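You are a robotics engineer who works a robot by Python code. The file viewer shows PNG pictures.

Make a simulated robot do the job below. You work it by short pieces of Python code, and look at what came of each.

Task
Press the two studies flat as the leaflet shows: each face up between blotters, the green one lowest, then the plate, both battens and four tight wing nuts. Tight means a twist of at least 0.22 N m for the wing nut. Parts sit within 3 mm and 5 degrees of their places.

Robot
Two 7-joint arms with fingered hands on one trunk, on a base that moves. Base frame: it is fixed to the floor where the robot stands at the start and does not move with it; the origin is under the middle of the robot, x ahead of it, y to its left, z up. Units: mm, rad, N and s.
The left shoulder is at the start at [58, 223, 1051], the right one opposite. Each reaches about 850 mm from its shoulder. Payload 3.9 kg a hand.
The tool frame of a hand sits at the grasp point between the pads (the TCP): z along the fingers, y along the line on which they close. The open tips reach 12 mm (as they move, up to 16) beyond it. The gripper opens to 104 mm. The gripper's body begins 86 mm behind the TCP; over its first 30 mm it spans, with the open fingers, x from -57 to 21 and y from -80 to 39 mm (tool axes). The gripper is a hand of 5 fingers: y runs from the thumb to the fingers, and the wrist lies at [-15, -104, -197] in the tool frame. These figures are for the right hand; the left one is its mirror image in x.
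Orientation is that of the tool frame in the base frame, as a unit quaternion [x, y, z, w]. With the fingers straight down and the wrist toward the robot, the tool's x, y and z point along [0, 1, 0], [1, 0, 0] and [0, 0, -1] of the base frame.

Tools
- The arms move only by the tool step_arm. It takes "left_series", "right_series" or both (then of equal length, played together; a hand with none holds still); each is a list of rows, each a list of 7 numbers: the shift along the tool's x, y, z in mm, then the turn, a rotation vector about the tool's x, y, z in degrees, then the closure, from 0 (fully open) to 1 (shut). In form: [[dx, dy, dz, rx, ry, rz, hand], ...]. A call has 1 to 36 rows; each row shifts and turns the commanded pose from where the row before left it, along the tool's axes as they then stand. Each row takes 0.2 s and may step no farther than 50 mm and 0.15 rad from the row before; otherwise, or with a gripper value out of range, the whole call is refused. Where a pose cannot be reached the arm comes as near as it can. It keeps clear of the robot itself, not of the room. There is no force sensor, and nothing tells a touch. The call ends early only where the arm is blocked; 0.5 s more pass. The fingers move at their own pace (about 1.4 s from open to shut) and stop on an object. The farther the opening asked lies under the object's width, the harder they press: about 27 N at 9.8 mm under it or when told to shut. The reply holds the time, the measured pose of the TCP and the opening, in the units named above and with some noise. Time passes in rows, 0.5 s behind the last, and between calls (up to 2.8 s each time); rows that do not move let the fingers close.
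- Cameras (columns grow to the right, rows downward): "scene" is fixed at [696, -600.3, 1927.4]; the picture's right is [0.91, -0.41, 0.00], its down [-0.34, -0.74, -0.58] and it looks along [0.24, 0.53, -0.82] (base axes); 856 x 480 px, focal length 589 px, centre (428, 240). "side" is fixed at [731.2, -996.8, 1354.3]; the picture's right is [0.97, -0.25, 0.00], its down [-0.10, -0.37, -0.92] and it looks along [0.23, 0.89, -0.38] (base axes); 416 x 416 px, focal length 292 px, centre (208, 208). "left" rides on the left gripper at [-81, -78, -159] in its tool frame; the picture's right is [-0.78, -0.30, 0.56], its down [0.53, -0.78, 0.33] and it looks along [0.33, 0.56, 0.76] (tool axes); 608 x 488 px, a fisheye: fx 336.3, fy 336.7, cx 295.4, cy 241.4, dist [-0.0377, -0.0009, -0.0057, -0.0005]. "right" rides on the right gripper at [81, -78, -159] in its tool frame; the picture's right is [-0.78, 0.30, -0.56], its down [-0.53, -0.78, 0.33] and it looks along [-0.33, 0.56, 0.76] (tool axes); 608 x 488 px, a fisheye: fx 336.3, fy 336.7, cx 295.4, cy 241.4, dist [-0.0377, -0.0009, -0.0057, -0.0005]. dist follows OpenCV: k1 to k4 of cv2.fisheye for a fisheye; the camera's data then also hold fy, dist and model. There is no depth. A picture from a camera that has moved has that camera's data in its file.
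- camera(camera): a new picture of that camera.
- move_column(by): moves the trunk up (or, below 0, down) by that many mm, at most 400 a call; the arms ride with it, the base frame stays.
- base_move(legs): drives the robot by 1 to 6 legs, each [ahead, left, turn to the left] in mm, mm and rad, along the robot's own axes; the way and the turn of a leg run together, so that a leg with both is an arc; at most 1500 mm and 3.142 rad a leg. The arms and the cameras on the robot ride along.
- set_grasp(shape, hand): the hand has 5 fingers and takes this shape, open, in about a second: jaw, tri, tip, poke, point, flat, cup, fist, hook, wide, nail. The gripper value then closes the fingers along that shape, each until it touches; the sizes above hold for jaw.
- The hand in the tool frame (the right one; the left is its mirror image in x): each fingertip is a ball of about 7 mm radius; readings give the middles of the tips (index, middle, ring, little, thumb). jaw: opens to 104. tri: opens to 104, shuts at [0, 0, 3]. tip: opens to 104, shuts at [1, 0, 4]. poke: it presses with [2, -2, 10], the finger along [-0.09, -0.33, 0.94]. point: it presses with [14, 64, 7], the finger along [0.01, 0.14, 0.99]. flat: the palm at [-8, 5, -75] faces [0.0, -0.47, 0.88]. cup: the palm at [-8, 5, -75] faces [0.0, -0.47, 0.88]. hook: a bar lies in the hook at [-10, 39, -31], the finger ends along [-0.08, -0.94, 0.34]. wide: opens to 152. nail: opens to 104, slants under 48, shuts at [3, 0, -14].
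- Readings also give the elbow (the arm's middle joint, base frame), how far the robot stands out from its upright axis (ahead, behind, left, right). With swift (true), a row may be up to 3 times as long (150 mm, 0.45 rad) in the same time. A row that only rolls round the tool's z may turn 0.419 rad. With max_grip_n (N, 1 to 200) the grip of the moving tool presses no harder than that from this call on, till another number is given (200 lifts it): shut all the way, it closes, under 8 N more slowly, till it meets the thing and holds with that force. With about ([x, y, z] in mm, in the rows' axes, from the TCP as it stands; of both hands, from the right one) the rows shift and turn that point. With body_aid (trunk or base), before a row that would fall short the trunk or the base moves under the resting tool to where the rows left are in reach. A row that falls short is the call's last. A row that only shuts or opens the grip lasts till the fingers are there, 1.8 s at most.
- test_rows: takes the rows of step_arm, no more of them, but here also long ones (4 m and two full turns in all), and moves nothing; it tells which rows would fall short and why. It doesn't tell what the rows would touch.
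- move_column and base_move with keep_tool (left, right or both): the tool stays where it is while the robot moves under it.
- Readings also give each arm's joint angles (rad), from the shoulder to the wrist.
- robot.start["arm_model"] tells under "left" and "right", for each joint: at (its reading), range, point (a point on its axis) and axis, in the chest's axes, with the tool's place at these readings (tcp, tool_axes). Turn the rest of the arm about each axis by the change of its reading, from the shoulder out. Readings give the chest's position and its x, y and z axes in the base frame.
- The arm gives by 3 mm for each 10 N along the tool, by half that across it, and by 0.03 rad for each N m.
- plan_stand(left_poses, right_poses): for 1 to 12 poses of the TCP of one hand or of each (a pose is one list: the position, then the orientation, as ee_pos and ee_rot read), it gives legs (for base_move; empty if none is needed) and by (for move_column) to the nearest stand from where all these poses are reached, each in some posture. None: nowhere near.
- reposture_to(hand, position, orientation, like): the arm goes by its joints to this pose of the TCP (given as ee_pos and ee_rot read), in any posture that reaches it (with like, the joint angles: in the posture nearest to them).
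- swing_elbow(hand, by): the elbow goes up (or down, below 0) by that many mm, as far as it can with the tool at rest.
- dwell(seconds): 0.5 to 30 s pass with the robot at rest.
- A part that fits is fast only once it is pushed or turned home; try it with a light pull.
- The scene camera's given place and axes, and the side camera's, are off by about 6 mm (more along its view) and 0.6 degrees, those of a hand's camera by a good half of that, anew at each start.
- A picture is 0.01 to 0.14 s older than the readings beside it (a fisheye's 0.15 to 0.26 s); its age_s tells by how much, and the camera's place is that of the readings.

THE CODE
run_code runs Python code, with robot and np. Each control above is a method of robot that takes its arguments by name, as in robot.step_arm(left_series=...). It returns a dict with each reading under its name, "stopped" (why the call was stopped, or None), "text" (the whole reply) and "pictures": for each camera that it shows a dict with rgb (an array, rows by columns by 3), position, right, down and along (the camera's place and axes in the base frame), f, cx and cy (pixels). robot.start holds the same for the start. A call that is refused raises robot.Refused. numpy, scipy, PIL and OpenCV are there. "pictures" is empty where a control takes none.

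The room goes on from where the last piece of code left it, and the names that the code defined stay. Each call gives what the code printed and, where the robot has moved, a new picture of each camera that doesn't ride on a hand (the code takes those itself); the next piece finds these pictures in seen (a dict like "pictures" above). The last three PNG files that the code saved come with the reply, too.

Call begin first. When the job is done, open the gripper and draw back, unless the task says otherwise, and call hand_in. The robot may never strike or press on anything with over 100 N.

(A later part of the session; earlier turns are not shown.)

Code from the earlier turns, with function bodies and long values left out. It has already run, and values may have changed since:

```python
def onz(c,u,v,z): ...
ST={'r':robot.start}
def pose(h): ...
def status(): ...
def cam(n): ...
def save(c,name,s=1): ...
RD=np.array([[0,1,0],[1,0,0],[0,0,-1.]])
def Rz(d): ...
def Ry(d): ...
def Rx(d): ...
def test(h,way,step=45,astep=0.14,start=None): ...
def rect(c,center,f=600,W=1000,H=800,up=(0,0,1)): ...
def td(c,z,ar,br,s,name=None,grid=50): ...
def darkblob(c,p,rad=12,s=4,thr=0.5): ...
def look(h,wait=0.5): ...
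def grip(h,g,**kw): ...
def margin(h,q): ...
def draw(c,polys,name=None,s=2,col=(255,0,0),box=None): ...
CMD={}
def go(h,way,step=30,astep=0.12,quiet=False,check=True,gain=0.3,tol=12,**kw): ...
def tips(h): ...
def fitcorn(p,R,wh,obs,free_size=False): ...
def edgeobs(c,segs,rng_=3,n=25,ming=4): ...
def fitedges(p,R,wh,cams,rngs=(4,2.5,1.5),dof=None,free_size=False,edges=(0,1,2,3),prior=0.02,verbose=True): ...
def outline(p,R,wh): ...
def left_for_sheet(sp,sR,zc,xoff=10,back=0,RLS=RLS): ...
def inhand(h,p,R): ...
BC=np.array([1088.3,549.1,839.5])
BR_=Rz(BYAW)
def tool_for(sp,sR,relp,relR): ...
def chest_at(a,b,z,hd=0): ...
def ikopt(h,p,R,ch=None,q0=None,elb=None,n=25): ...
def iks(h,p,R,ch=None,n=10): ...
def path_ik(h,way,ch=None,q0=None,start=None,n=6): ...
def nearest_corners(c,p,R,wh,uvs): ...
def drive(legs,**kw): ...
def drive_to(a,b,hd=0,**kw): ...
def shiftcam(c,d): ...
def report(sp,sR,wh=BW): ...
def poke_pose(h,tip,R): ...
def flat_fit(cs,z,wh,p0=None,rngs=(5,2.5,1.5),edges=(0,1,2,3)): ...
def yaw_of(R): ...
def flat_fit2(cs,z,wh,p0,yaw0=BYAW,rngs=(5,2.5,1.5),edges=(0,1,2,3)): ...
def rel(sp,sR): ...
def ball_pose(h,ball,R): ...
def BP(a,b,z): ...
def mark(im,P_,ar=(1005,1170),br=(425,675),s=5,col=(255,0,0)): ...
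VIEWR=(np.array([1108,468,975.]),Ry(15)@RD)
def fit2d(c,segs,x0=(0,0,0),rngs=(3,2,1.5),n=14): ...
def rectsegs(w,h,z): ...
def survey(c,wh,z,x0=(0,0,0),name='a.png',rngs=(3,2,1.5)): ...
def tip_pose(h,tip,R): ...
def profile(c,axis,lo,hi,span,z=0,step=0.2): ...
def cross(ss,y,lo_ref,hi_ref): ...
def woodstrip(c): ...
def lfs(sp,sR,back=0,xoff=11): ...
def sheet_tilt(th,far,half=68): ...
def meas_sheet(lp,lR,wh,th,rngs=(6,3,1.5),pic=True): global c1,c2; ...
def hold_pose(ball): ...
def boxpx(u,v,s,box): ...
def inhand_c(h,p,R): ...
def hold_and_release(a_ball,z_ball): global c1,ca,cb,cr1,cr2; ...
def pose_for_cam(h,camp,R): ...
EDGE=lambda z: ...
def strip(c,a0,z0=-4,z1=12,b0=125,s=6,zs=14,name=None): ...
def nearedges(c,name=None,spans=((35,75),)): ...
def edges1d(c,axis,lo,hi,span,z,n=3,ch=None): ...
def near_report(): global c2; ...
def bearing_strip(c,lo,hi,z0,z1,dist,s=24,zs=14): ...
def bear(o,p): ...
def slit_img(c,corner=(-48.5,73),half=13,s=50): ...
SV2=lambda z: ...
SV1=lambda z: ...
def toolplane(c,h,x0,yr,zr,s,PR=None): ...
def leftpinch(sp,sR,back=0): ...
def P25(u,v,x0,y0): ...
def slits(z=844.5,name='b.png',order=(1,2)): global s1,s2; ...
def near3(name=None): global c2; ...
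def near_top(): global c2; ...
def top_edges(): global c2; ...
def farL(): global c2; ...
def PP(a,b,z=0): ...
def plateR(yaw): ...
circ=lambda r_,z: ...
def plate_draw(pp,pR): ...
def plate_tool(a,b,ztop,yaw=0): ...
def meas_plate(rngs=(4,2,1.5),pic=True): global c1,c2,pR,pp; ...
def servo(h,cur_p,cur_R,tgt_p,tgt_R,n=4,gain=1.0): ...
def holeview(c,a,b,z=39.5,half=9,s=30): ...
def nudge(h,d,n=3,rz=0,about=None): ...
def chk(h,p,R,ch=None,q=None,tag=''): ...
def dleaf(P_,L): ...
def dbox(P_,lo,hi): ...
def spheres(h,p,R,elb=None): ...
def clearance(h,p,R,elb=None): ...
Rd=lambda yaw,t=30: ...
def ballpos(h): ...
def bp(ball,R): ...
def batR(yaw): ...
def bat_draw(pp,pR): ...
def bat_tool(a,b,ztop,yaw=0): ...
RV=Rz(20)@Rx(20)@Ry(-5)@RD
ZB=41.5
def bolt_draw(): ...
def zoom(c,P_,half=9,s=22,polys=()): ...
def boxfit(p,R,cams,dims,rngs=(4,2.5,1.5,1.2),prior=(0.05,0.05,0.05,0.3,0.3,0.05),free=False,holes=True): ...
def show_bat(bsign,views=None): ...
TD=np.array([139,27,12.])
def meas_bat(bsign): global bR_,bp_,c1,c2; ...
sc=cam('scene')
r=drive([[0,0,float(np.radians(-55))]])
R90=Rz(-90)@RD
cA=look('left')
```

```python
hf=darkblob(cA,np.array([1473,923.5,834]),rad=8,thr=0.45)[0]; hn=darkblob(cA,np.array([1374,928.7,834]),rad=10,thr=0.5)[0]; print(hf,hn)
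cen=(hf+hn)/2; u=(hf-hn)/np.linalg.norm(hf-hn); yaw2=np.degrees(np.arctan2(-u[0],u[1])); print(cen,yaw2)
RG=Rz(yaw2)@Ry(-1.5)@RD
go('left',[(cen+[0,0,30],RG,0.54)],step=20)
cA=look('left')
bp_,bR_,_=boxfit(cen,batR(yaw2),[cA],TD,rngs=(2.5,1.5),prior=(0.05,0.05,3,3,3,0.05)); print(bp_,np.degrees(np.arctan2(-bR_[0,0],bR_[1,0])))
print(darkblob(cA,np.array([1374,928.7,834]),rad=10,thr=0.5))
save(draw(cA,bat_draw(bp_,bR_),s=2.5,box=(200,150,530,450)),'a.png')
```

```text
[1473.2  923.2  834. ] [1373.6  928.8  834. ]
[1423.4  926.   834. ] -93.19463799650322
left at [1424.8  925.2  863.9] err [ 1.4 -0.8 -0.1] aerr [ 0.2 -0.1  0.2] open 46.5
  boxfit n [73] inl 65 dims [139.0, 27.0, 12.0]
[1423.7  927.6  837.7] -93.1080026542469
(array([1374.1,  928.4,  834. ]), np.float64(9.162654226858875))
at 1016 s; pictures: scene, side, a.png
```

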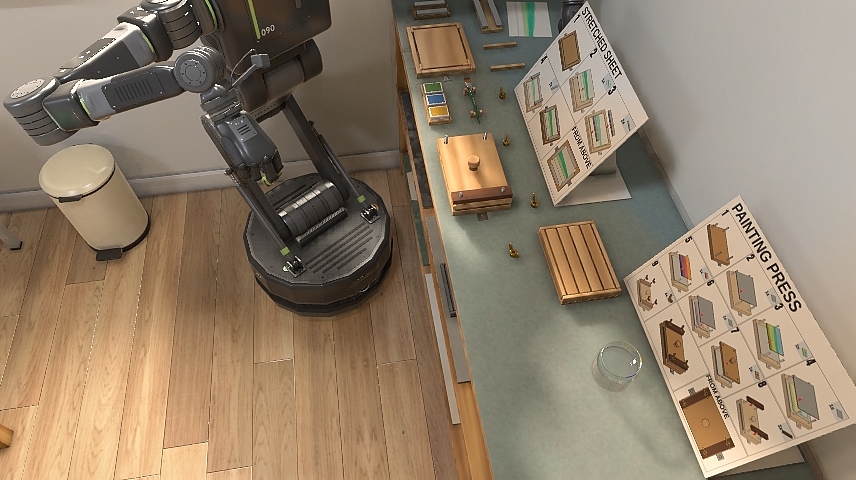

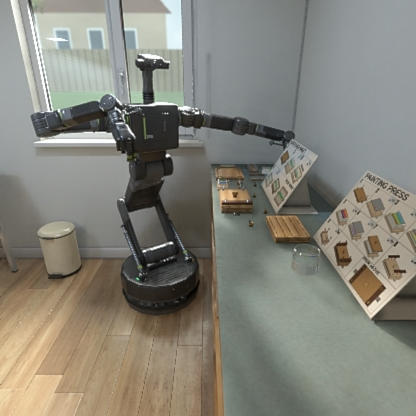

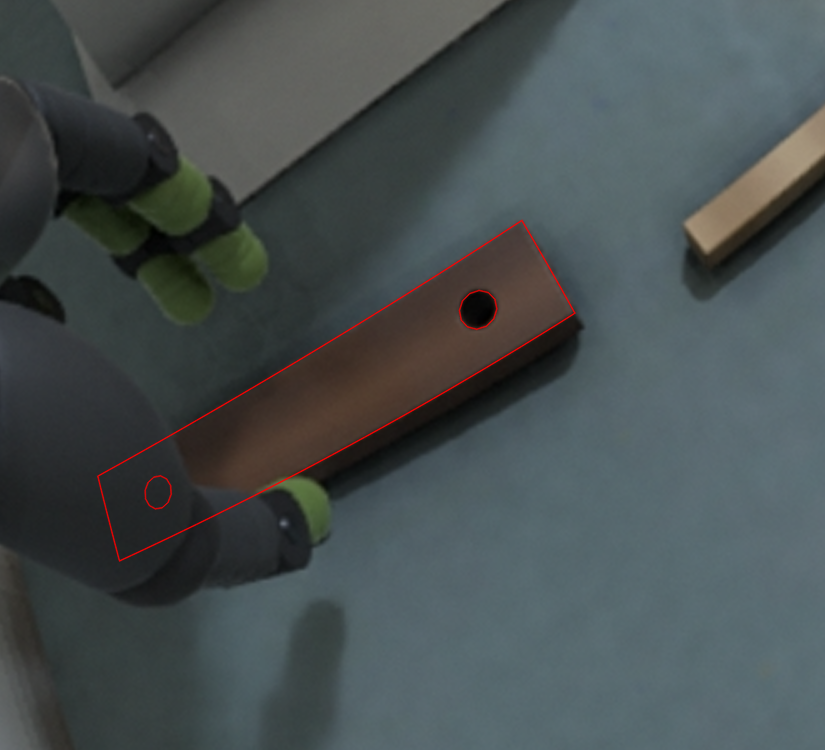

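```python
go('left',[([1423.4,926,843],RG)],step=12)
go('left',[([1423.4,926,833.7],RG,None,5)],gain=0); pm,Rm=pose('left'); print(np.round(pm+tips('left')[[0,1,4]]@Rm.T,1))
r=grip('left',1.0,max_grip_n=15); print(r['left_opening'])
pm,Rm=pose('left'); tp,tR=inhand('left',np.array([1423.8,925.8,834]),batR(yaw2))
nudge('left',[0,0,8],n=3); nudge('left',[0,0,25],n=3)
cB=look('left'); pm,Rm=pose('left'); print(ST['r']['left_opening'],tp)
save(draw(cB,bat_draw(pm+Rm@tp,Rm@tR),s=2.5,box=(200,150,530,450)),'a.png')
```

```text
left at [1423.3  924.4  843.8] err [-0.1 -1.6  0.8] aerr [0.2 0.  0.2] open 46.5
left at [1422.8  925.3  833.8] err [-0.6 -0.7  0.1] aerr [-0.4  0.1  0.2] open 46.5
[[1412.3  894.6  831. ]
 [1428.6  893.7  830.8]
 [1424.9  957.3  829.8]]
23.6
22.9 [ 0.8 -0.1 -0.1]
at 1028 s; pictures: scene, side, a.png
```

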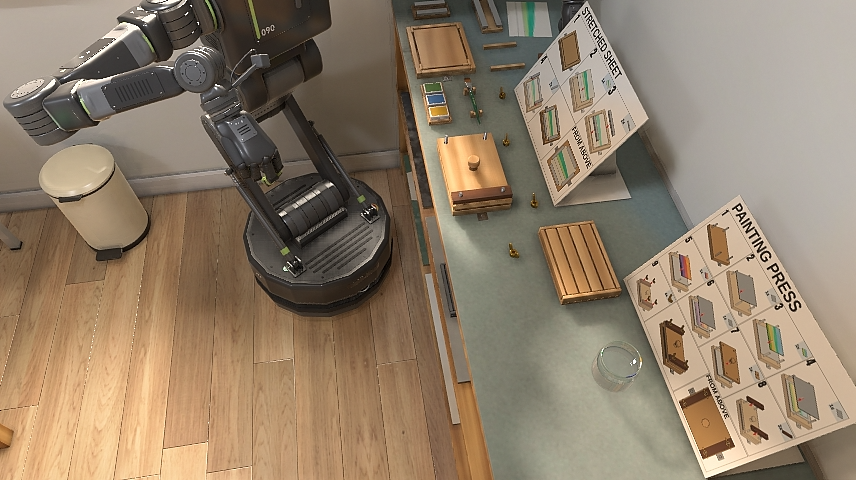

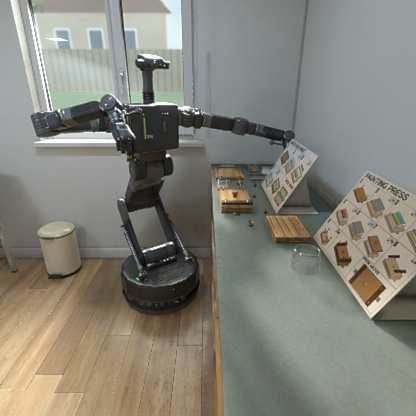

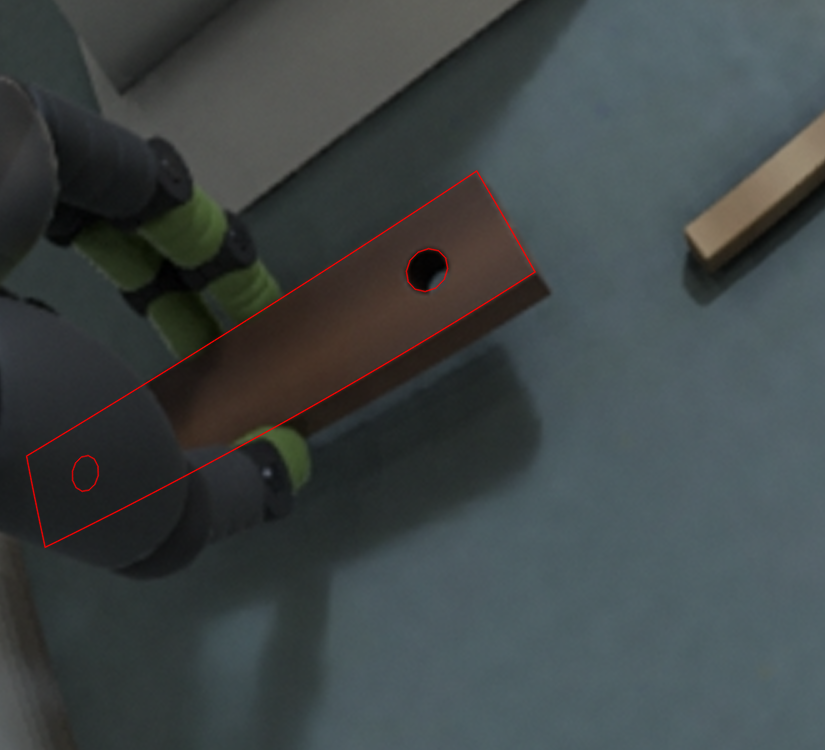

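```python
go('left',[([1400,940,930],R90),([1230,920,1030],R90),([1130,650,1040],R90)],step=25)
drive_to(570,450,np.radians(-55)); drive([[0,0,float(np.radians(55))]])
status()
w=bat_tool(0.5,93+25,85)
go('left',[(w[0]+[0,20,60],w[1]),w],step=25,astep=0.1)
VR2=pose_for_cam('right',[1025,530,1065],RV); print(VR2[0],clearance('right',*VR2))
test('right',[([1060,350,1040],RD),VR2],start=CMD['right']);
```

```text
left at [1132.1  650.4 1040.7] err [2.1 0.4 0.7] aerr [-0.2 -0.1  0.2] open 21.7
robot [562.9 455. ] -0.966
robot [567.4 455.4] -0.015
t 1042.3 robotT [567.4 455.4] hd -0.015 chest [ 544.   454.2 1185.5] pitch 1.8 travel [-300.0, 91.0]
left [1054.7  712.4 1039.4] y [0.815, -0.579, 0.006] z [0.005, -0.004, -1.0] open 22.3 tri q [1.42, 1.13, -1.17, 1.86, 1.49, -1.17, 0.11] elb [ 745.3  965.6 1164.2]
right [ 991.4  162.7 1080. ] y [1.0, -0.013, -0.008] z [-0.008, 0.003, -1.0] open 0.0 tri q [1.71, 1.25, -1.36, 2.17, -1.87, 1.42, -2.22] elb [ 699.1  -73.7 1201.9]
left at [1087.9  665.4  924.1] err [ 0.9 -1.5 -0.3] aerr [0.2 0.1 0.2] open 21.8
[1115.6  533.8  897.7] [(43, 'knuck', 'press'), (47, 'thumbb', 'press'), (51, 'palm', 'press')]
every row is in reach
right fingertips at the last pose, as now bent (base frame): [[1219.0, 235.0, 899.0], [1218.0, 217.0, 892.0], [1210.0, 178.0, 951.0], [1209.0, 165.0, 951.0], [1218.0, 225.0, 898.0]]
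at 1047 s; pictures: scene, side
```

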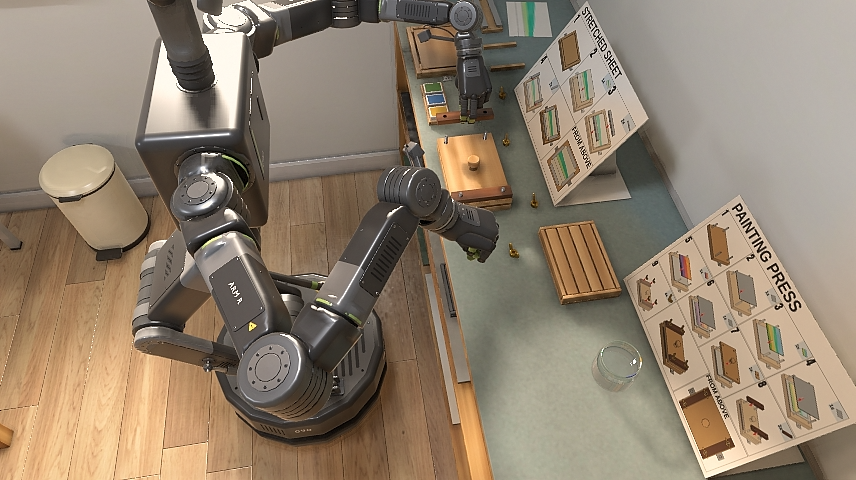

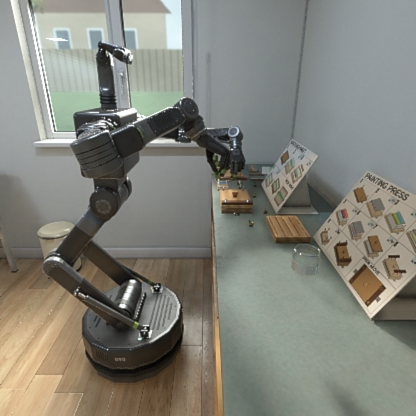

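```python
VR2=pose_for_cam('right',[1025,525,1095],RV)
go('right',[([1060,350,1040],RD),(VR2[0]+[0,-30,30],VR2[1]),VR2])
c1=look('right'); c2=look('left',0)
save(np.hstack([zoom(c,BP(a,93,ZB),polys=bolt_draw()) for c in (c1,c2) for a in (50,-50)]),'b.png')
w=bat_tool(0.3,93.3,61); go('left',[(w[0]+[0,0,12],w[1]),w],step=12)
meas_bat(1)
```

```text
right at [1114.8  527.6  927.8] err [-0.8 -1.3  0.1] aerr [-0.2 -0.2  0.2] open 0.0
left at [1088.2  641.7  901.4] err [ 1.2 -0.5  1. ] aerr [0.1 0.1 0.2] open 22.3
  boxfit n [78, 52] inl 117 dims [139.0, 27.0, 12.0]
  hole bottoms far,near [[50.4, 92.8, 48.7], [-49.6, 91.5, 49.5]] rot [0.03, 0.45, 0.73]
  hand [1088.2  641.5  901.4] cmd [1087.4  642.1  900.7] inhand [-0.2  0.2  0.8]
at 1060 s; pictures: scene, side, b.png, a.png
```

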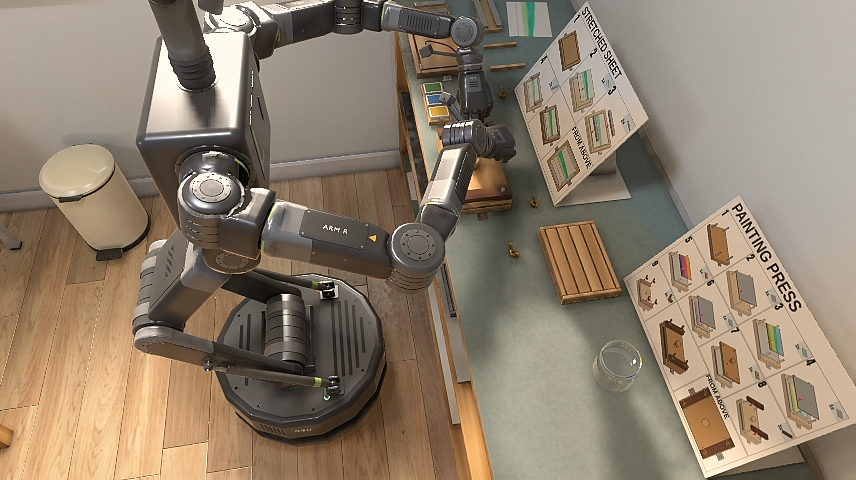

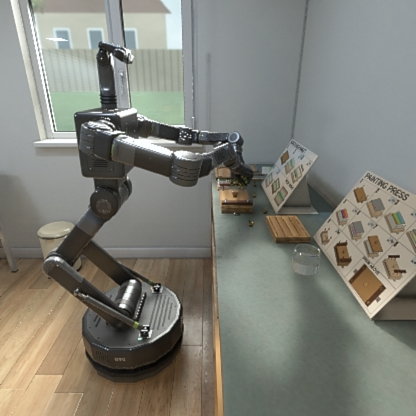

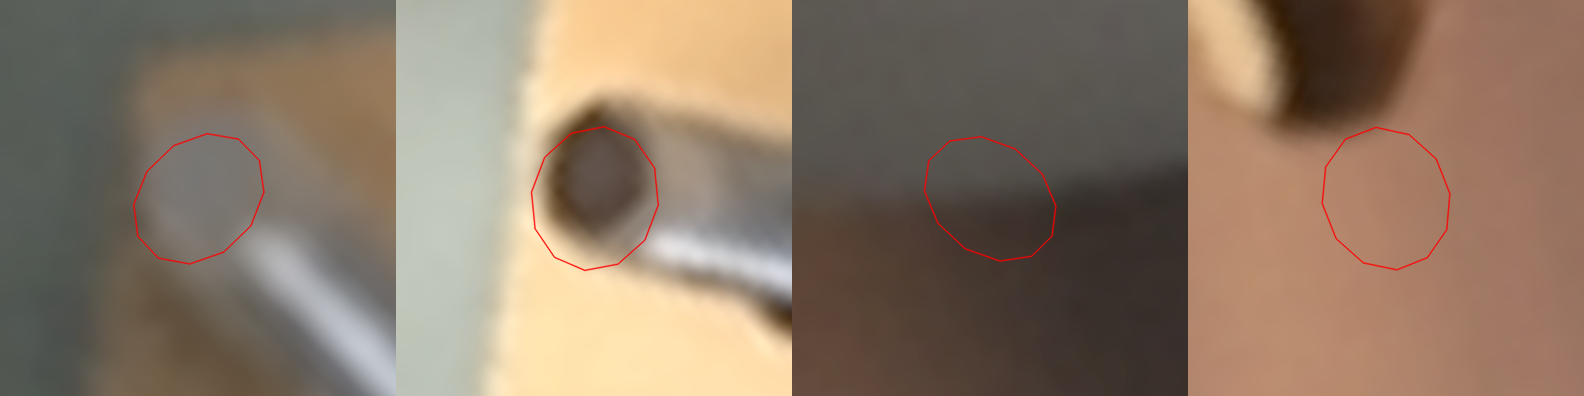

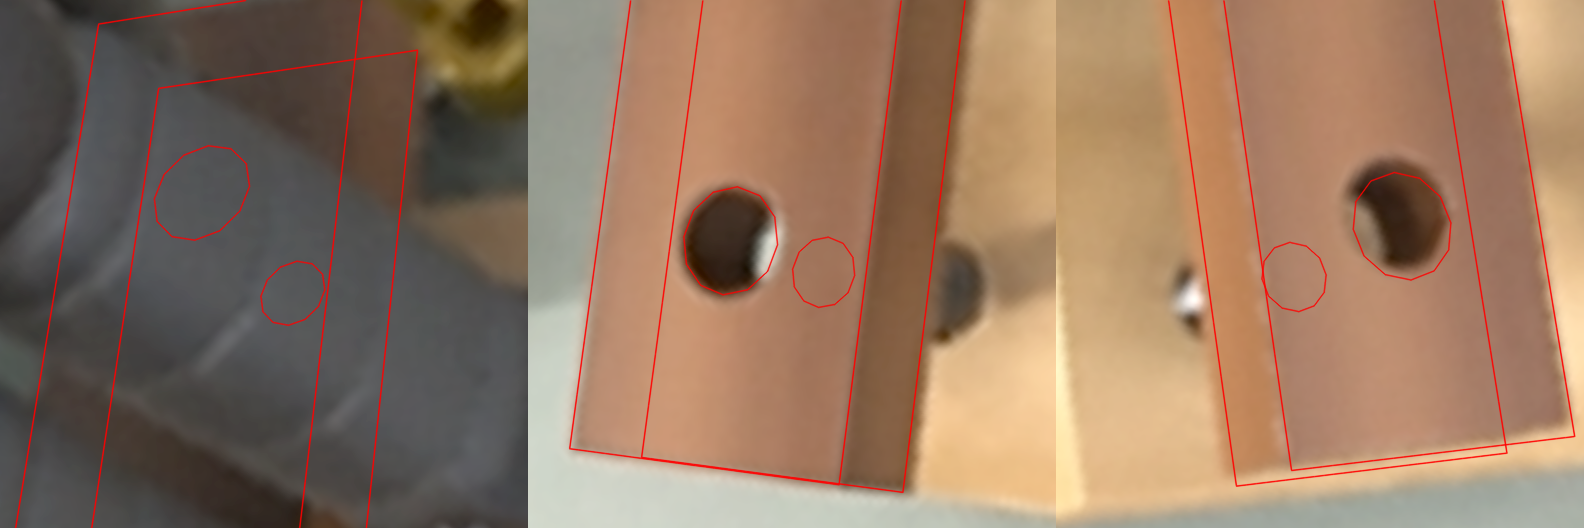

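```python
tp,tR=inhand('left',bp_,bR_)
nudge('left',[0.6,0.85,-4],rz=-0.7,n=4); meas_bat(1)
H=[(bp_+bR_@np.array([x,0,-TD[2]])-BC)@BR_ for x in (50,-50)]; m_=(H[0]+H[1])/2
e=np.array([0.9,93])-m_[:2]; ey=-np.degrees((H[0][1]-H[1][1])/100); print(e,ey)
nudge('left',[*np.clip(0.6*e,-1,1),-4],rz=0.6*ey,n=4); meas_bat(1)
nudge('left',[0,0,-4],n=4); meas_bat(1)
```

```text
boxfit n [83, 52] inl 128 dims [139.0, 27.0, 12.0]
  hole bottoms far,near [[51.0, 90.7, 44.6], [-48.9, 93.1, 46.2]] rot [-0.52, 0.91, -1.4]
  hand [1088.7  641.2  897.9] cmd [1088.   642.9  896.7] inhand [0.1 0.  1. ]
[-0.1  1.1] 1.406361080082912
  boxfit n [76, 54] inl 121 dims [139.0, 27.0, 12.0]
  hole bottoms far,near [[51.0, 94.3, 40.9], [-49.0, 93.8, 39.0]] rot [-0.54, -1.15, 0.25]
  hand [1088.1  643.8  891.8] cmd [1087.9  643.6  892.7] inhand [0.2 0.5 0.4]
  boxfit n [73, 57] inl 120 dims [139.0, 27.0, 12.0]
  hole bottoms far,near [[50.5, 93.8, 37.4], [-49.5, 93.5, 35.7]] rot [-0.53, -0.94, 0.16]
  hand [1087.4  643.1  888.1] cmd [1087.9  643.6  888.7] inhand [0.4 0.3 0.1]
at 1074 s; pictures: scene, side, a.png
```

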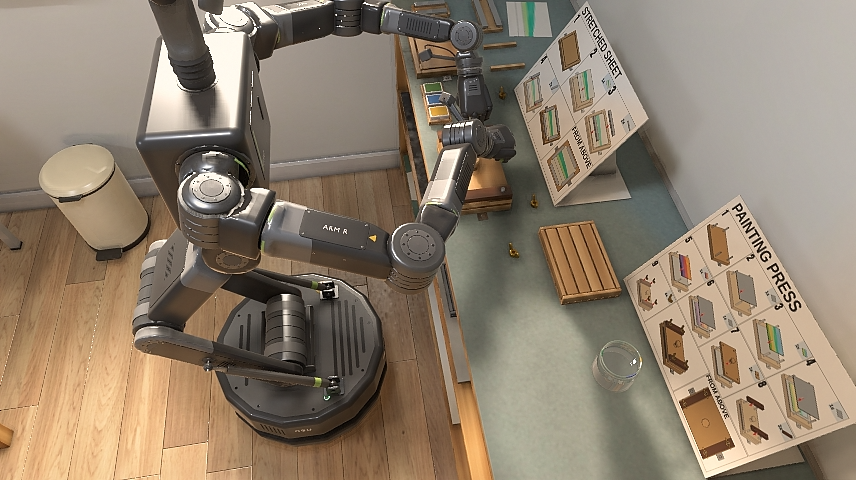

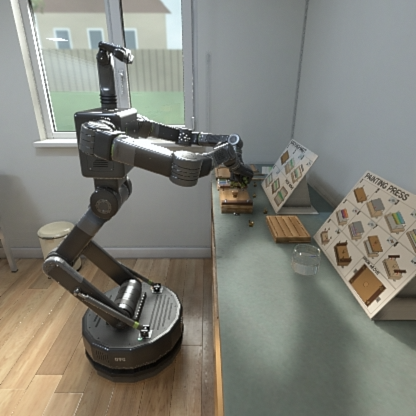

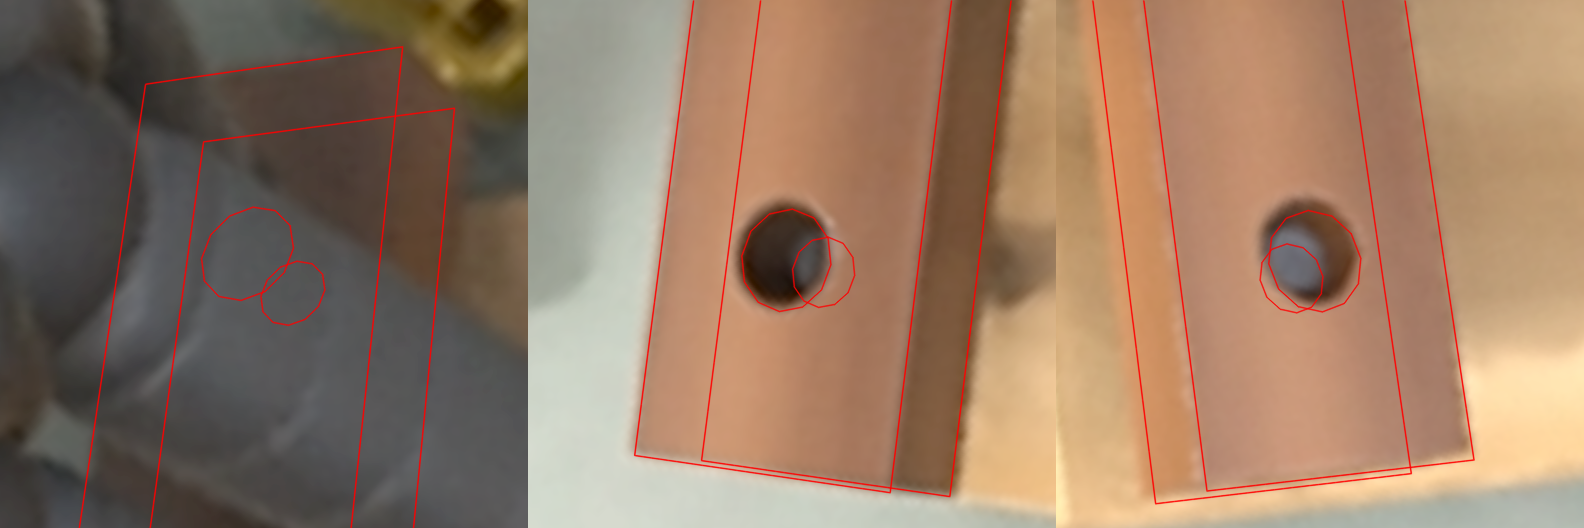

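```python
nudge('left',[0.3,-0.5,-8],n=4); meas_bat(1)
if abs(np.degrees(np.arcsin(bR_[2,0])))<2.5:
    zt=CMD['left'][0][2]; nudge('left',[0,0,872.3-zt],n=5); meas_bat(1)
    if (bp_-BC)[2]<35:
        grip('left',0.58)
        p,R=CMD['left']; go('left',[(p+[0,0,30],R),(p+[0,80,120],R)],step=15)
        go('right',[(VIEWR[0]+[0,0,10],VIEWR[1])]); c1=look('right')
        save(td(c1,BC[2]+31.5,(1005,1170),(425,675),5,grid=10),'b.png')
```

```text
boxfit n [77, 52] inl 118 dims [139.0, 27.0, 12.0]
  hole bottoms far,near [[51.1, 93.0, 30.6], [-48.9, 92.4, 28.7]] rot [-0.42, -1.05, 0.31]
  hand [1088.3  641.6  881.6] cmd [1088.2  643.1  880.7] inhand [ 0.2 -0.3  0.4]
  boxfit n [72, 53] inl 113 dims [139.0, 27.0, 12.0]
  hole bottoms far,near [[51.1, 93.3, 21.0], [-48.9, 93.0, 21.0]] rot [0.17, -0.01, 0.13]
  hand [1088.6  642.3  872.9] cmd [1088.2  643.1  872.3] inhand [0.  0.1 0.4]
left at [1086.   724.   992.2] err [-2.2  0.9 -0.1] aerr [-0.4 -0.1  0.1] open 42.3
right at [1106.4  465.4  985.7] err [-1.6 -2.6  0.7] aerr [-0.   0.1  0. ] open 0.0
at 1094 s; pictures: scene, side, a.png, b.png
```

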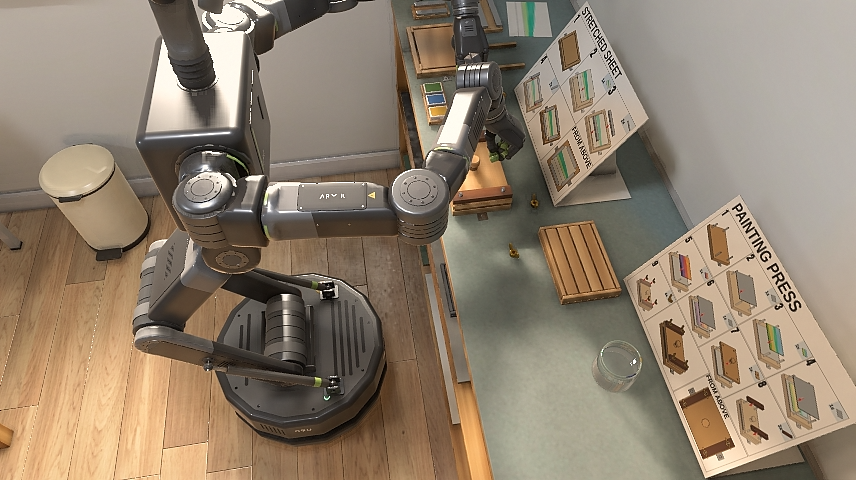

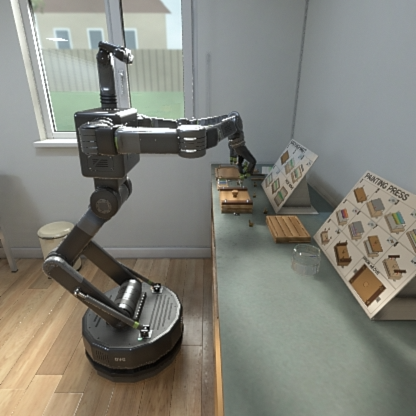

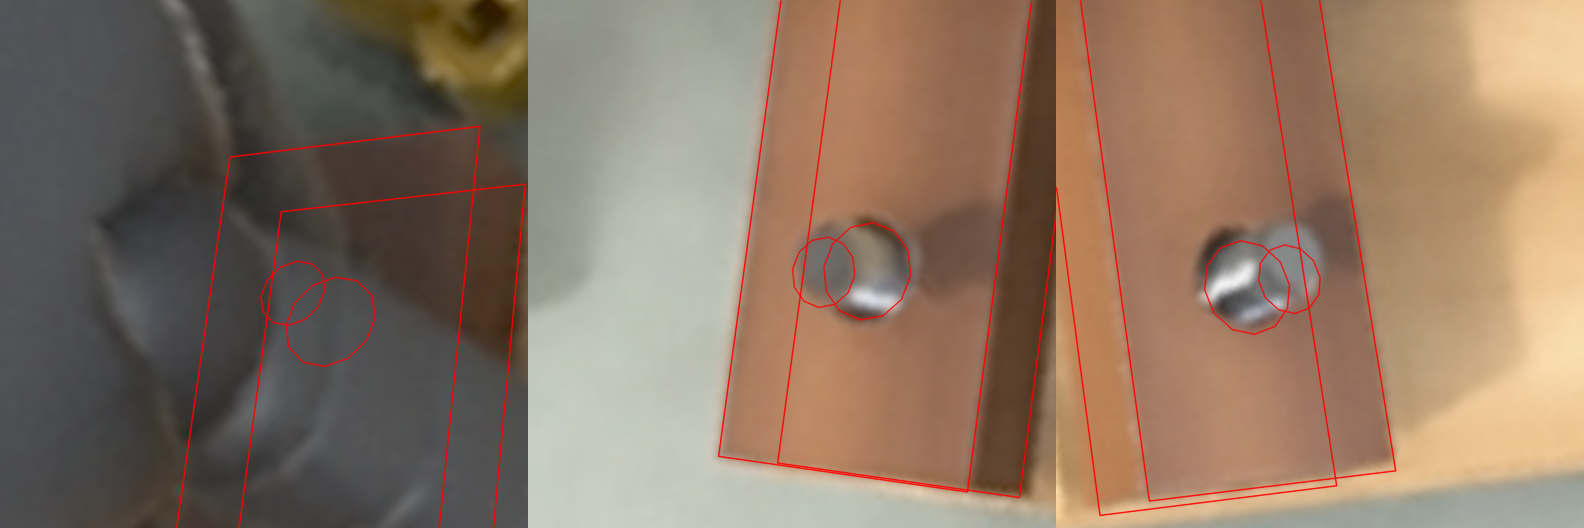

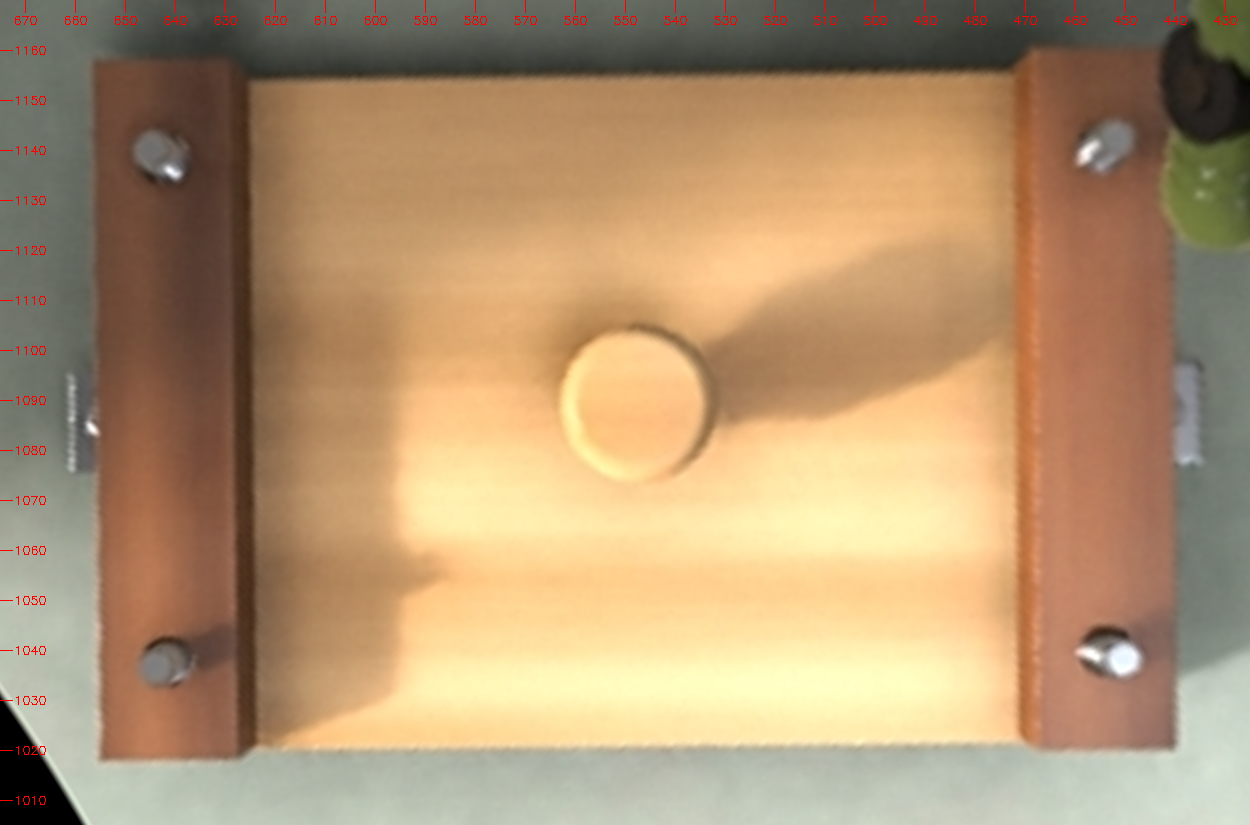

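```python
N0=np.array([1136,312,830.])
go('right',[([1150,330,960],RD),([1214,231,900],RD)])
nA=look('right')
go('right',[([1130,250,880],Ry(-5)@RD),([1070,240,855],Ry(-20)@RD)])
nB=look('right')
go('right',[([1090,170,870],Rz(15)@Rx(15)@Ry(-10)@RD)])
nC=look('right')
print([c['position'] for c in (nA,nB,nC)])
def zv(c,P_,half=30,s=9,polys=(),up=(0,0,1)):
    d=np.linalg.norm(np.array(c['position'])-P_); v=rect(c,P_,f=s*d,W=int(2*half*s),H=int(2*half*s),up=up)
    v['rgb']=np.clip((v['rgb'].astype(float)/255)**0.7*255,0,255).astype(np.uint8)
    return draw(v,polys,s=1)
save(np.hstack([zv(nA,N0,up=(1,0,0)),zv(nB,N0),zv(nC,N0)]),'a.png')
```

```text
right at [1215.8  231.9  900. ] err [ 1.8  0.9 -0. ] aerr [-0.1  0.1  0.1] open 0.0
Traceback (most recent call last):
  File "code184", line 4, in <module>
    go('right',[([1130,250,880],Ry(-5)@RD),([1070,240,855],Ry(-20)@RD)])
    ~~^^^^^^^^^^^^^^^^^^^^^^^^^^^^^^^^^^^^^^^^^^^^^^^^^^^^^^^^^^^^^^^^^^
  File "code31", line 20, in go
    raise RuntimeError('not moved: '+t.split('\n')[0])
RuntimeError: not moved: right hand would fall short: row 6 (row 6: joint 5 at its end (1 is at the shoulder); short by 21.0 mm and 0.087 rad; another posture of the arm reaches the last pose; with body_aid the robot looks for a place from which the rows are in reach)
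at 1101 s; pictures: scene, side
```

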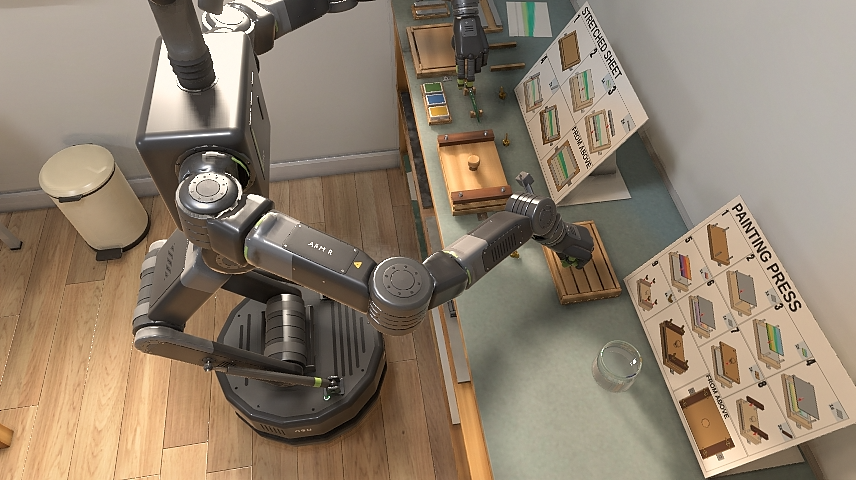

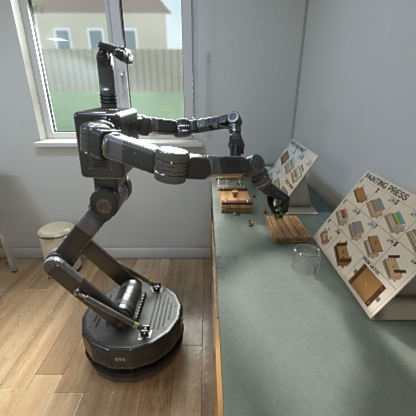

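```python
go('right',[([1130,240,880],Ry(-5)@RD),([1085,235,850],Ry(-8)@RD)])
nB=look('right')
go('right',[([1100,170,865],Rz(15)@Rx(15)@Ry(-5)@RD)])
nC=look('right')
print([c['position'] for c in (nA,nB,nC)])
def zv(c,P_,half=30,s=9,polys=(),up=(0,0,1)):
    d=np.linalg.norm(np.array(c['position'])-P_); v=rect(c,P_,f=s*d,W=int(2*half*s),H=int(2*half*s),up=up)
    v['rgb']=np.clip((v['rgb'].astype(float)/255)**0.7*255,0,255).astype(np.uint8)
    return draw(v,polys,s=1)
save(np.hstack([zv(nA,N0,up=(1,0,0),s=10),zv(nB,N0,s=10),zv(nC,N0,s=10)]),'a.png')
```

```text
right at [1083.4  232.9  850.7] err [-1.6 -2.1  0.7] aerr [ 0.2  0.  -0.1] open 0.0
right at [1101.2  170.1  865.2] err [1.2 0.1 0.2] aerr [0.2 0.1 0.2] open 0.0
[array([1141.9,  315.3, 1054.3]), array([989.7, 315.4, 994.3]), array([1007.2,  187.6, 1029.2])]
at 1111 s; pictures: scene, side, a.png
```

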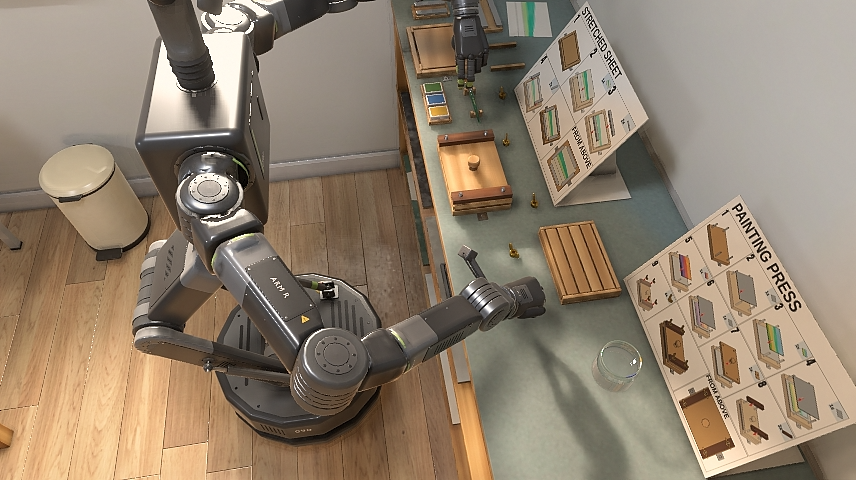

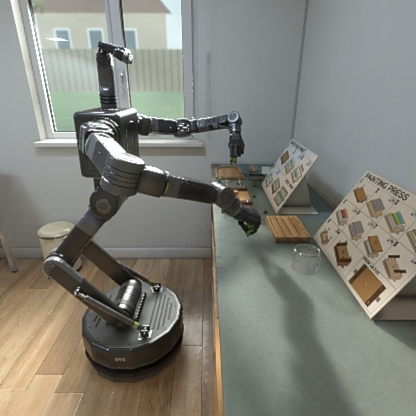

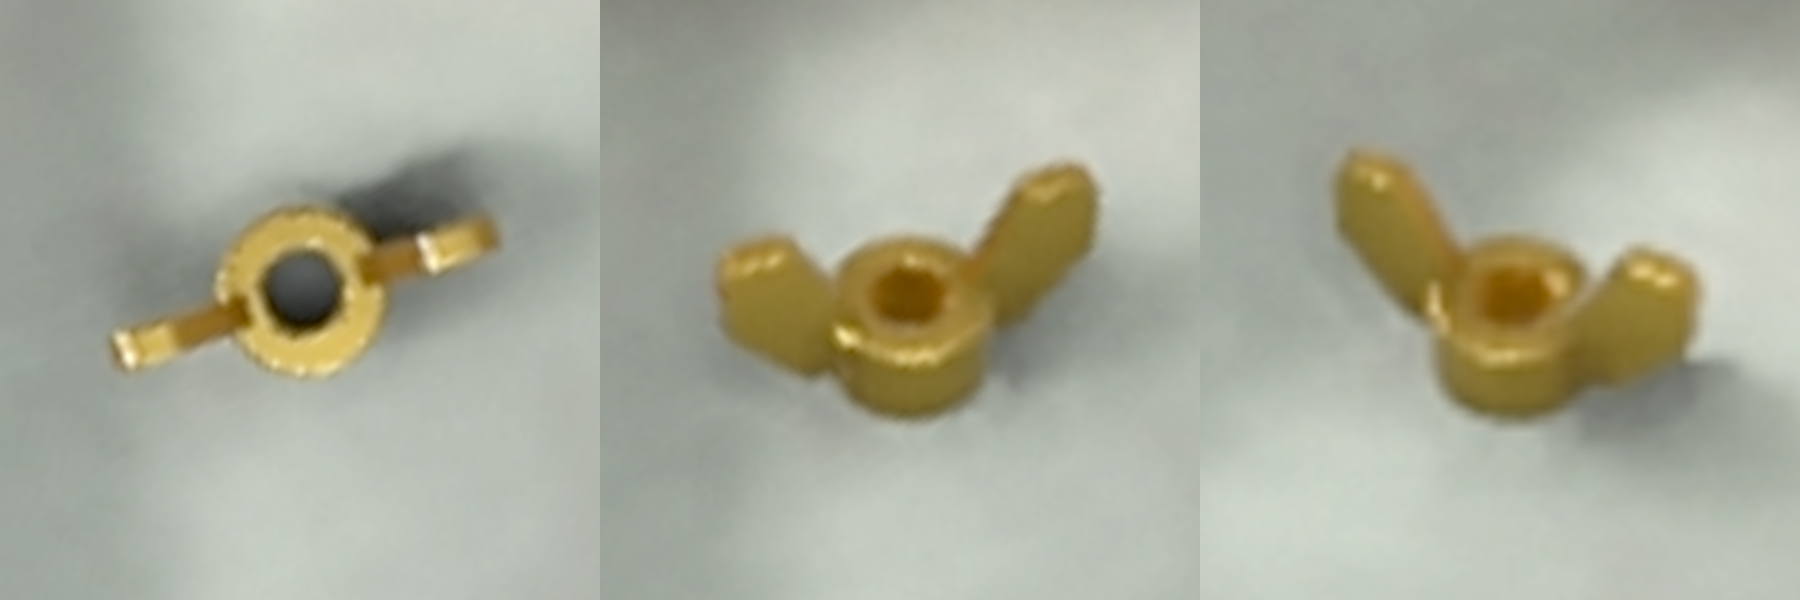

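```python
def yawrange(h,p,ch,q0,m=0.12):
    q00=ikopt(h,p,RD,ch,q0); out=[]
    if q00 is None: return None
    for sg in (1,-1):
        q=q00; y=0
        while abs(y)<250:
            q2=ikopt(h,p,Rz(y+sg*10)@RD,ch,q,n=6)
            if q2 is None or margin(h,q2)<m: break
            q=q2; y+=sg*10
        out.append(y)
    return out
qL=np.array([1.4,1.0,-1.2,1.8,1.1,-1.3,0.8])
for base in [(570,300,1180,0),(620,300,1180,0),(620,230,1180,0),(620,250,1180,-25),(620,250,1100,-25),(620,350,1180,-25)]:
    ch=chest_at(*base); print(base,[yawrange('left',BP(a,-93,52),ch,qL) for a in (-50,50)])
```

```text
(570, 300, 1180, 0) [[90, -210], [110, -120]]
(620, 300, 1180, 0) [[80, -220], [110, -150]]
(620, 230, 1180, 0) [[90, -210], [120, -150]]
(620, 250, 1180, -25) [None, [90, -210]]
(620, 250, 1100, -25) [None, [40, -160]]
(620, 350, 1180, -25) [None, [80, -220]]
at 1111 s; pictures: none, as the robot has not moved
```

```python
go('right',[([1080,160,960],RD),([1000,150,1060],RD)],quiet=True)
go('left',[([1070,700,1020],Rz(-30)@RD)],quiet=True)
drive_to(610,290)
NUT=[]  # wing outline (r,z)
WP=np.array([(8,2),(19.5,11),(19.5,18),(18,20),(13.5,20),(6,10)])
def nut_draw(p,R):
    t=np.linspace(0,2*np.pi,25); out=[]
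    for r_,z in ((8,0),(8,10),(4,10)): out.append(p+np.stack([r_*np.cos(t),r_*np.sin(t),0*t+z],1)@R.T)
    for s_ in (1,-1): out.append(p+np.stack([s_*WP[:,0],0*WP[:,0],WP[:,1]],1)@R.T)
    return out
def nutR(yaw): return Rz(yaw)@np.array([[0,1,0],[-1,0,0],[0,0,1.]]).T
n0=np.array([1137,312,822.]); y0=16.6
save(np.hstack([zv(c,N0,s=10,up=u,polys=nut_draw(n0,nutR(y0))) for c,u in ((nA,(1,0,0)),(nB,(0,0,1)),(nC,(0,0,1)))]),'a.png')
go('left',[([1120,400,980],RD),(n0+[0,0,70],Rz(y0)@Ry(-1.5)@RD,0.66)])
cA=look('left')
save(zv(cA,N0,s=12,polys=nut_draw(n0,nutR(y0))),'b.png')
```

```text
robot [607.1 290.9] -0.001
left at [1138.8  313.4  893.3] err [1.8 1.4 1.3] aerr [-0.1  0.1 -0.2] open 34.0
at 1127 s; pictures: scene, side, a.png, b.png
```

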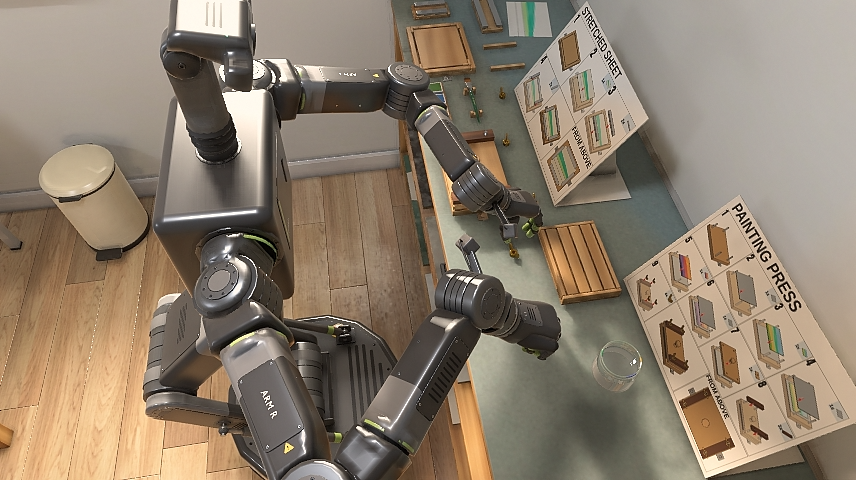

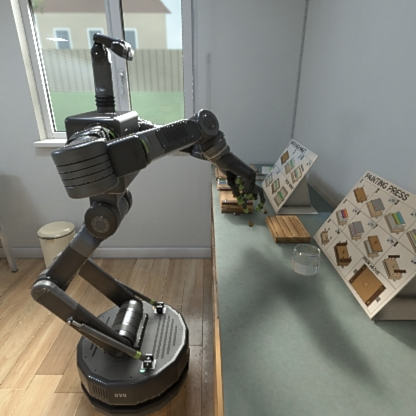

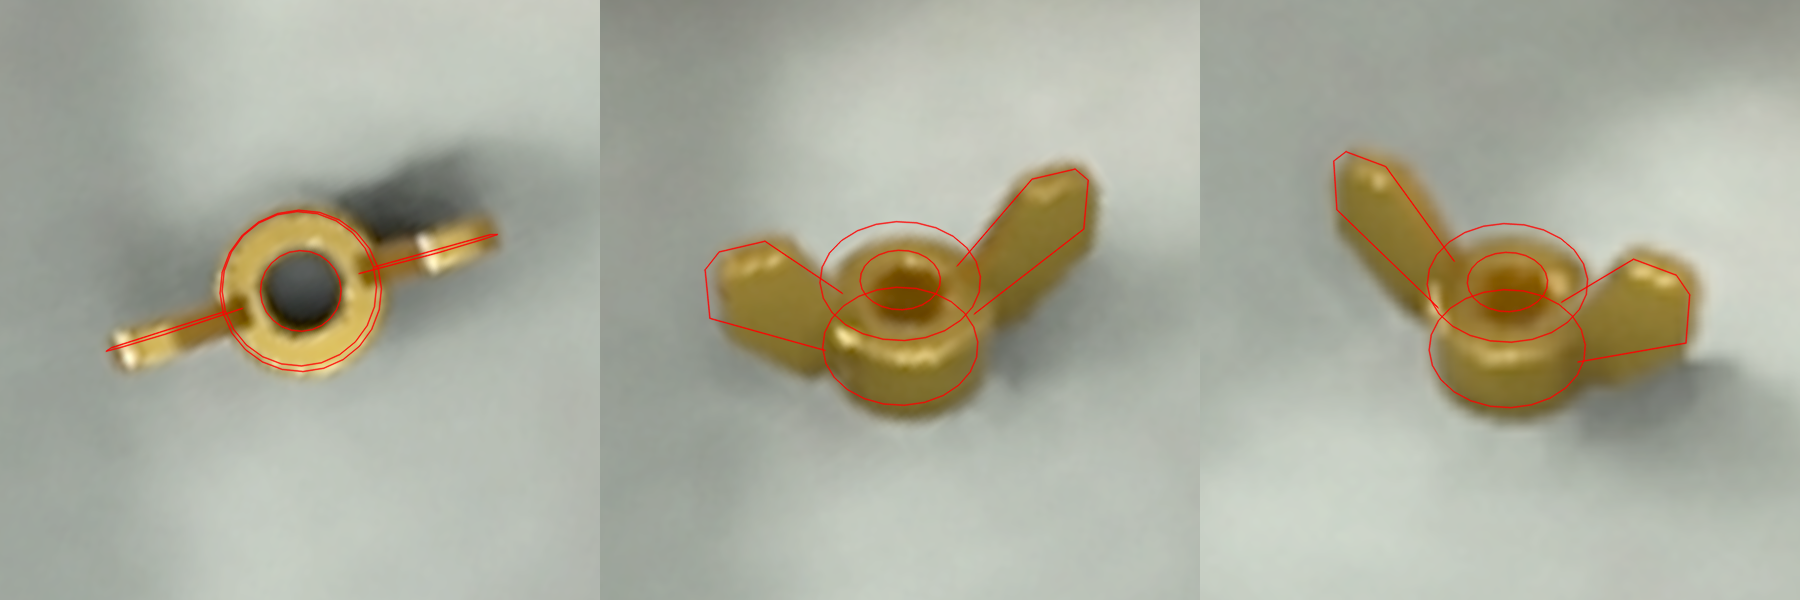

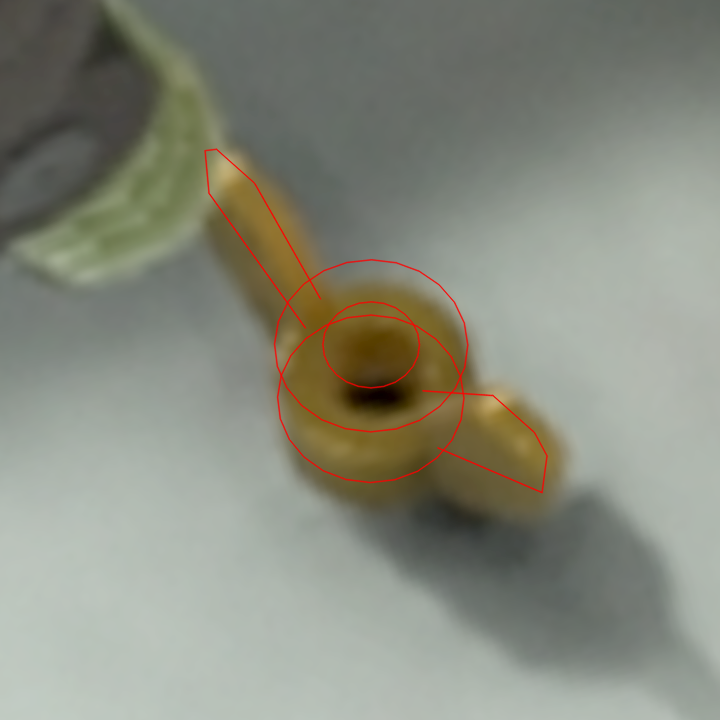

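```python
WP=np.array([(8,1),(19.3,10.5),(19.3,19.5),(17.5,21.8),(13.5,21.8),(6,9.6)])
def nut_draw(p,R):
    t=np.linspace(0,2*np.pi,25); out=[]
    for r_,z in ((7.8,0),(7.8,9.6),(4,9.6)): out.append(p+np.stack([r_*np.cos(t),r_*np.sin(t),0*t+z],1)@R.T)
    for s_ in (1,-1): out.append(p+np.stack([s_*WP[:,0],0*WP[:,0],WP[:,1]],1)@R.T)
    return out
n0=np.array([1136.6,311.6,820.3]); RG=Rz(y0)@Ry(-1.5)@RD
go('left',[(n0+[0,0,28],RG)],step=15)
go('left',[(n0+[0,0,11],RG,None,5)],gain=0); pm,Rm=pose('left'); print(np.round(pm+tips('left')[[0,1,4]]@Rm.T,1))
cA=look('left')
r=grip('left',1.0,max_grip_n=10); print(r['left_opening'],tips('left')[[0,1,4]])
cB=look('left'); pm,Rm=pose('left'); np_,nR=inhand('left',n0,nutR(y0))
nudge('left',[0,0,8],n=3); nudge('left',[0,0,25],n=3)
cC=look('left'); pm,Rm=pose('left'); print(ST['r']['left_opening'],tips('left')[[0,1,4]],np_)
save(np.hstack([zv(cA,n0+[0,0,10],s=10,polys=nut_draw(n0,nutR(y0))),zv(cB,n0+[0,0,10],s=10,polys=nut_draw(n0,nutR(y0))),zv(cC,pm+Rm@np_+[0,0,10],s=10,polys=nut_draw(pm+Rm@np_,Rm@nR))]),'a.png')
```

```text
left at [1138.6  312.1  847.3] err [ 2.   0.5 -1. ] aerr [-0.1  0.2 -0.2] open 34.0
left at [1137.7  312.3  833.3] err [1.1 0.7 2. ] aerr [-0.1  0.1 -0.2] open 34.6
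[[1164.   310.5  829.9]
 [1159.4  328.1  829.9]
 [1113.5  305.   829.6]]
9.9 [[ -8.1  11.9   4. ]
 [  7.9  10.7   3. ]
 [ -0.5 -13.2   3.3]]
7.6 [[ -8.7  11.    3.8]
 [  9.3   9.8   4.5]
 [  0.9 -12.9   3.7]] [ 0.1  1.  11.2]
at 1142 s; pictures: scene, side, a.png
```

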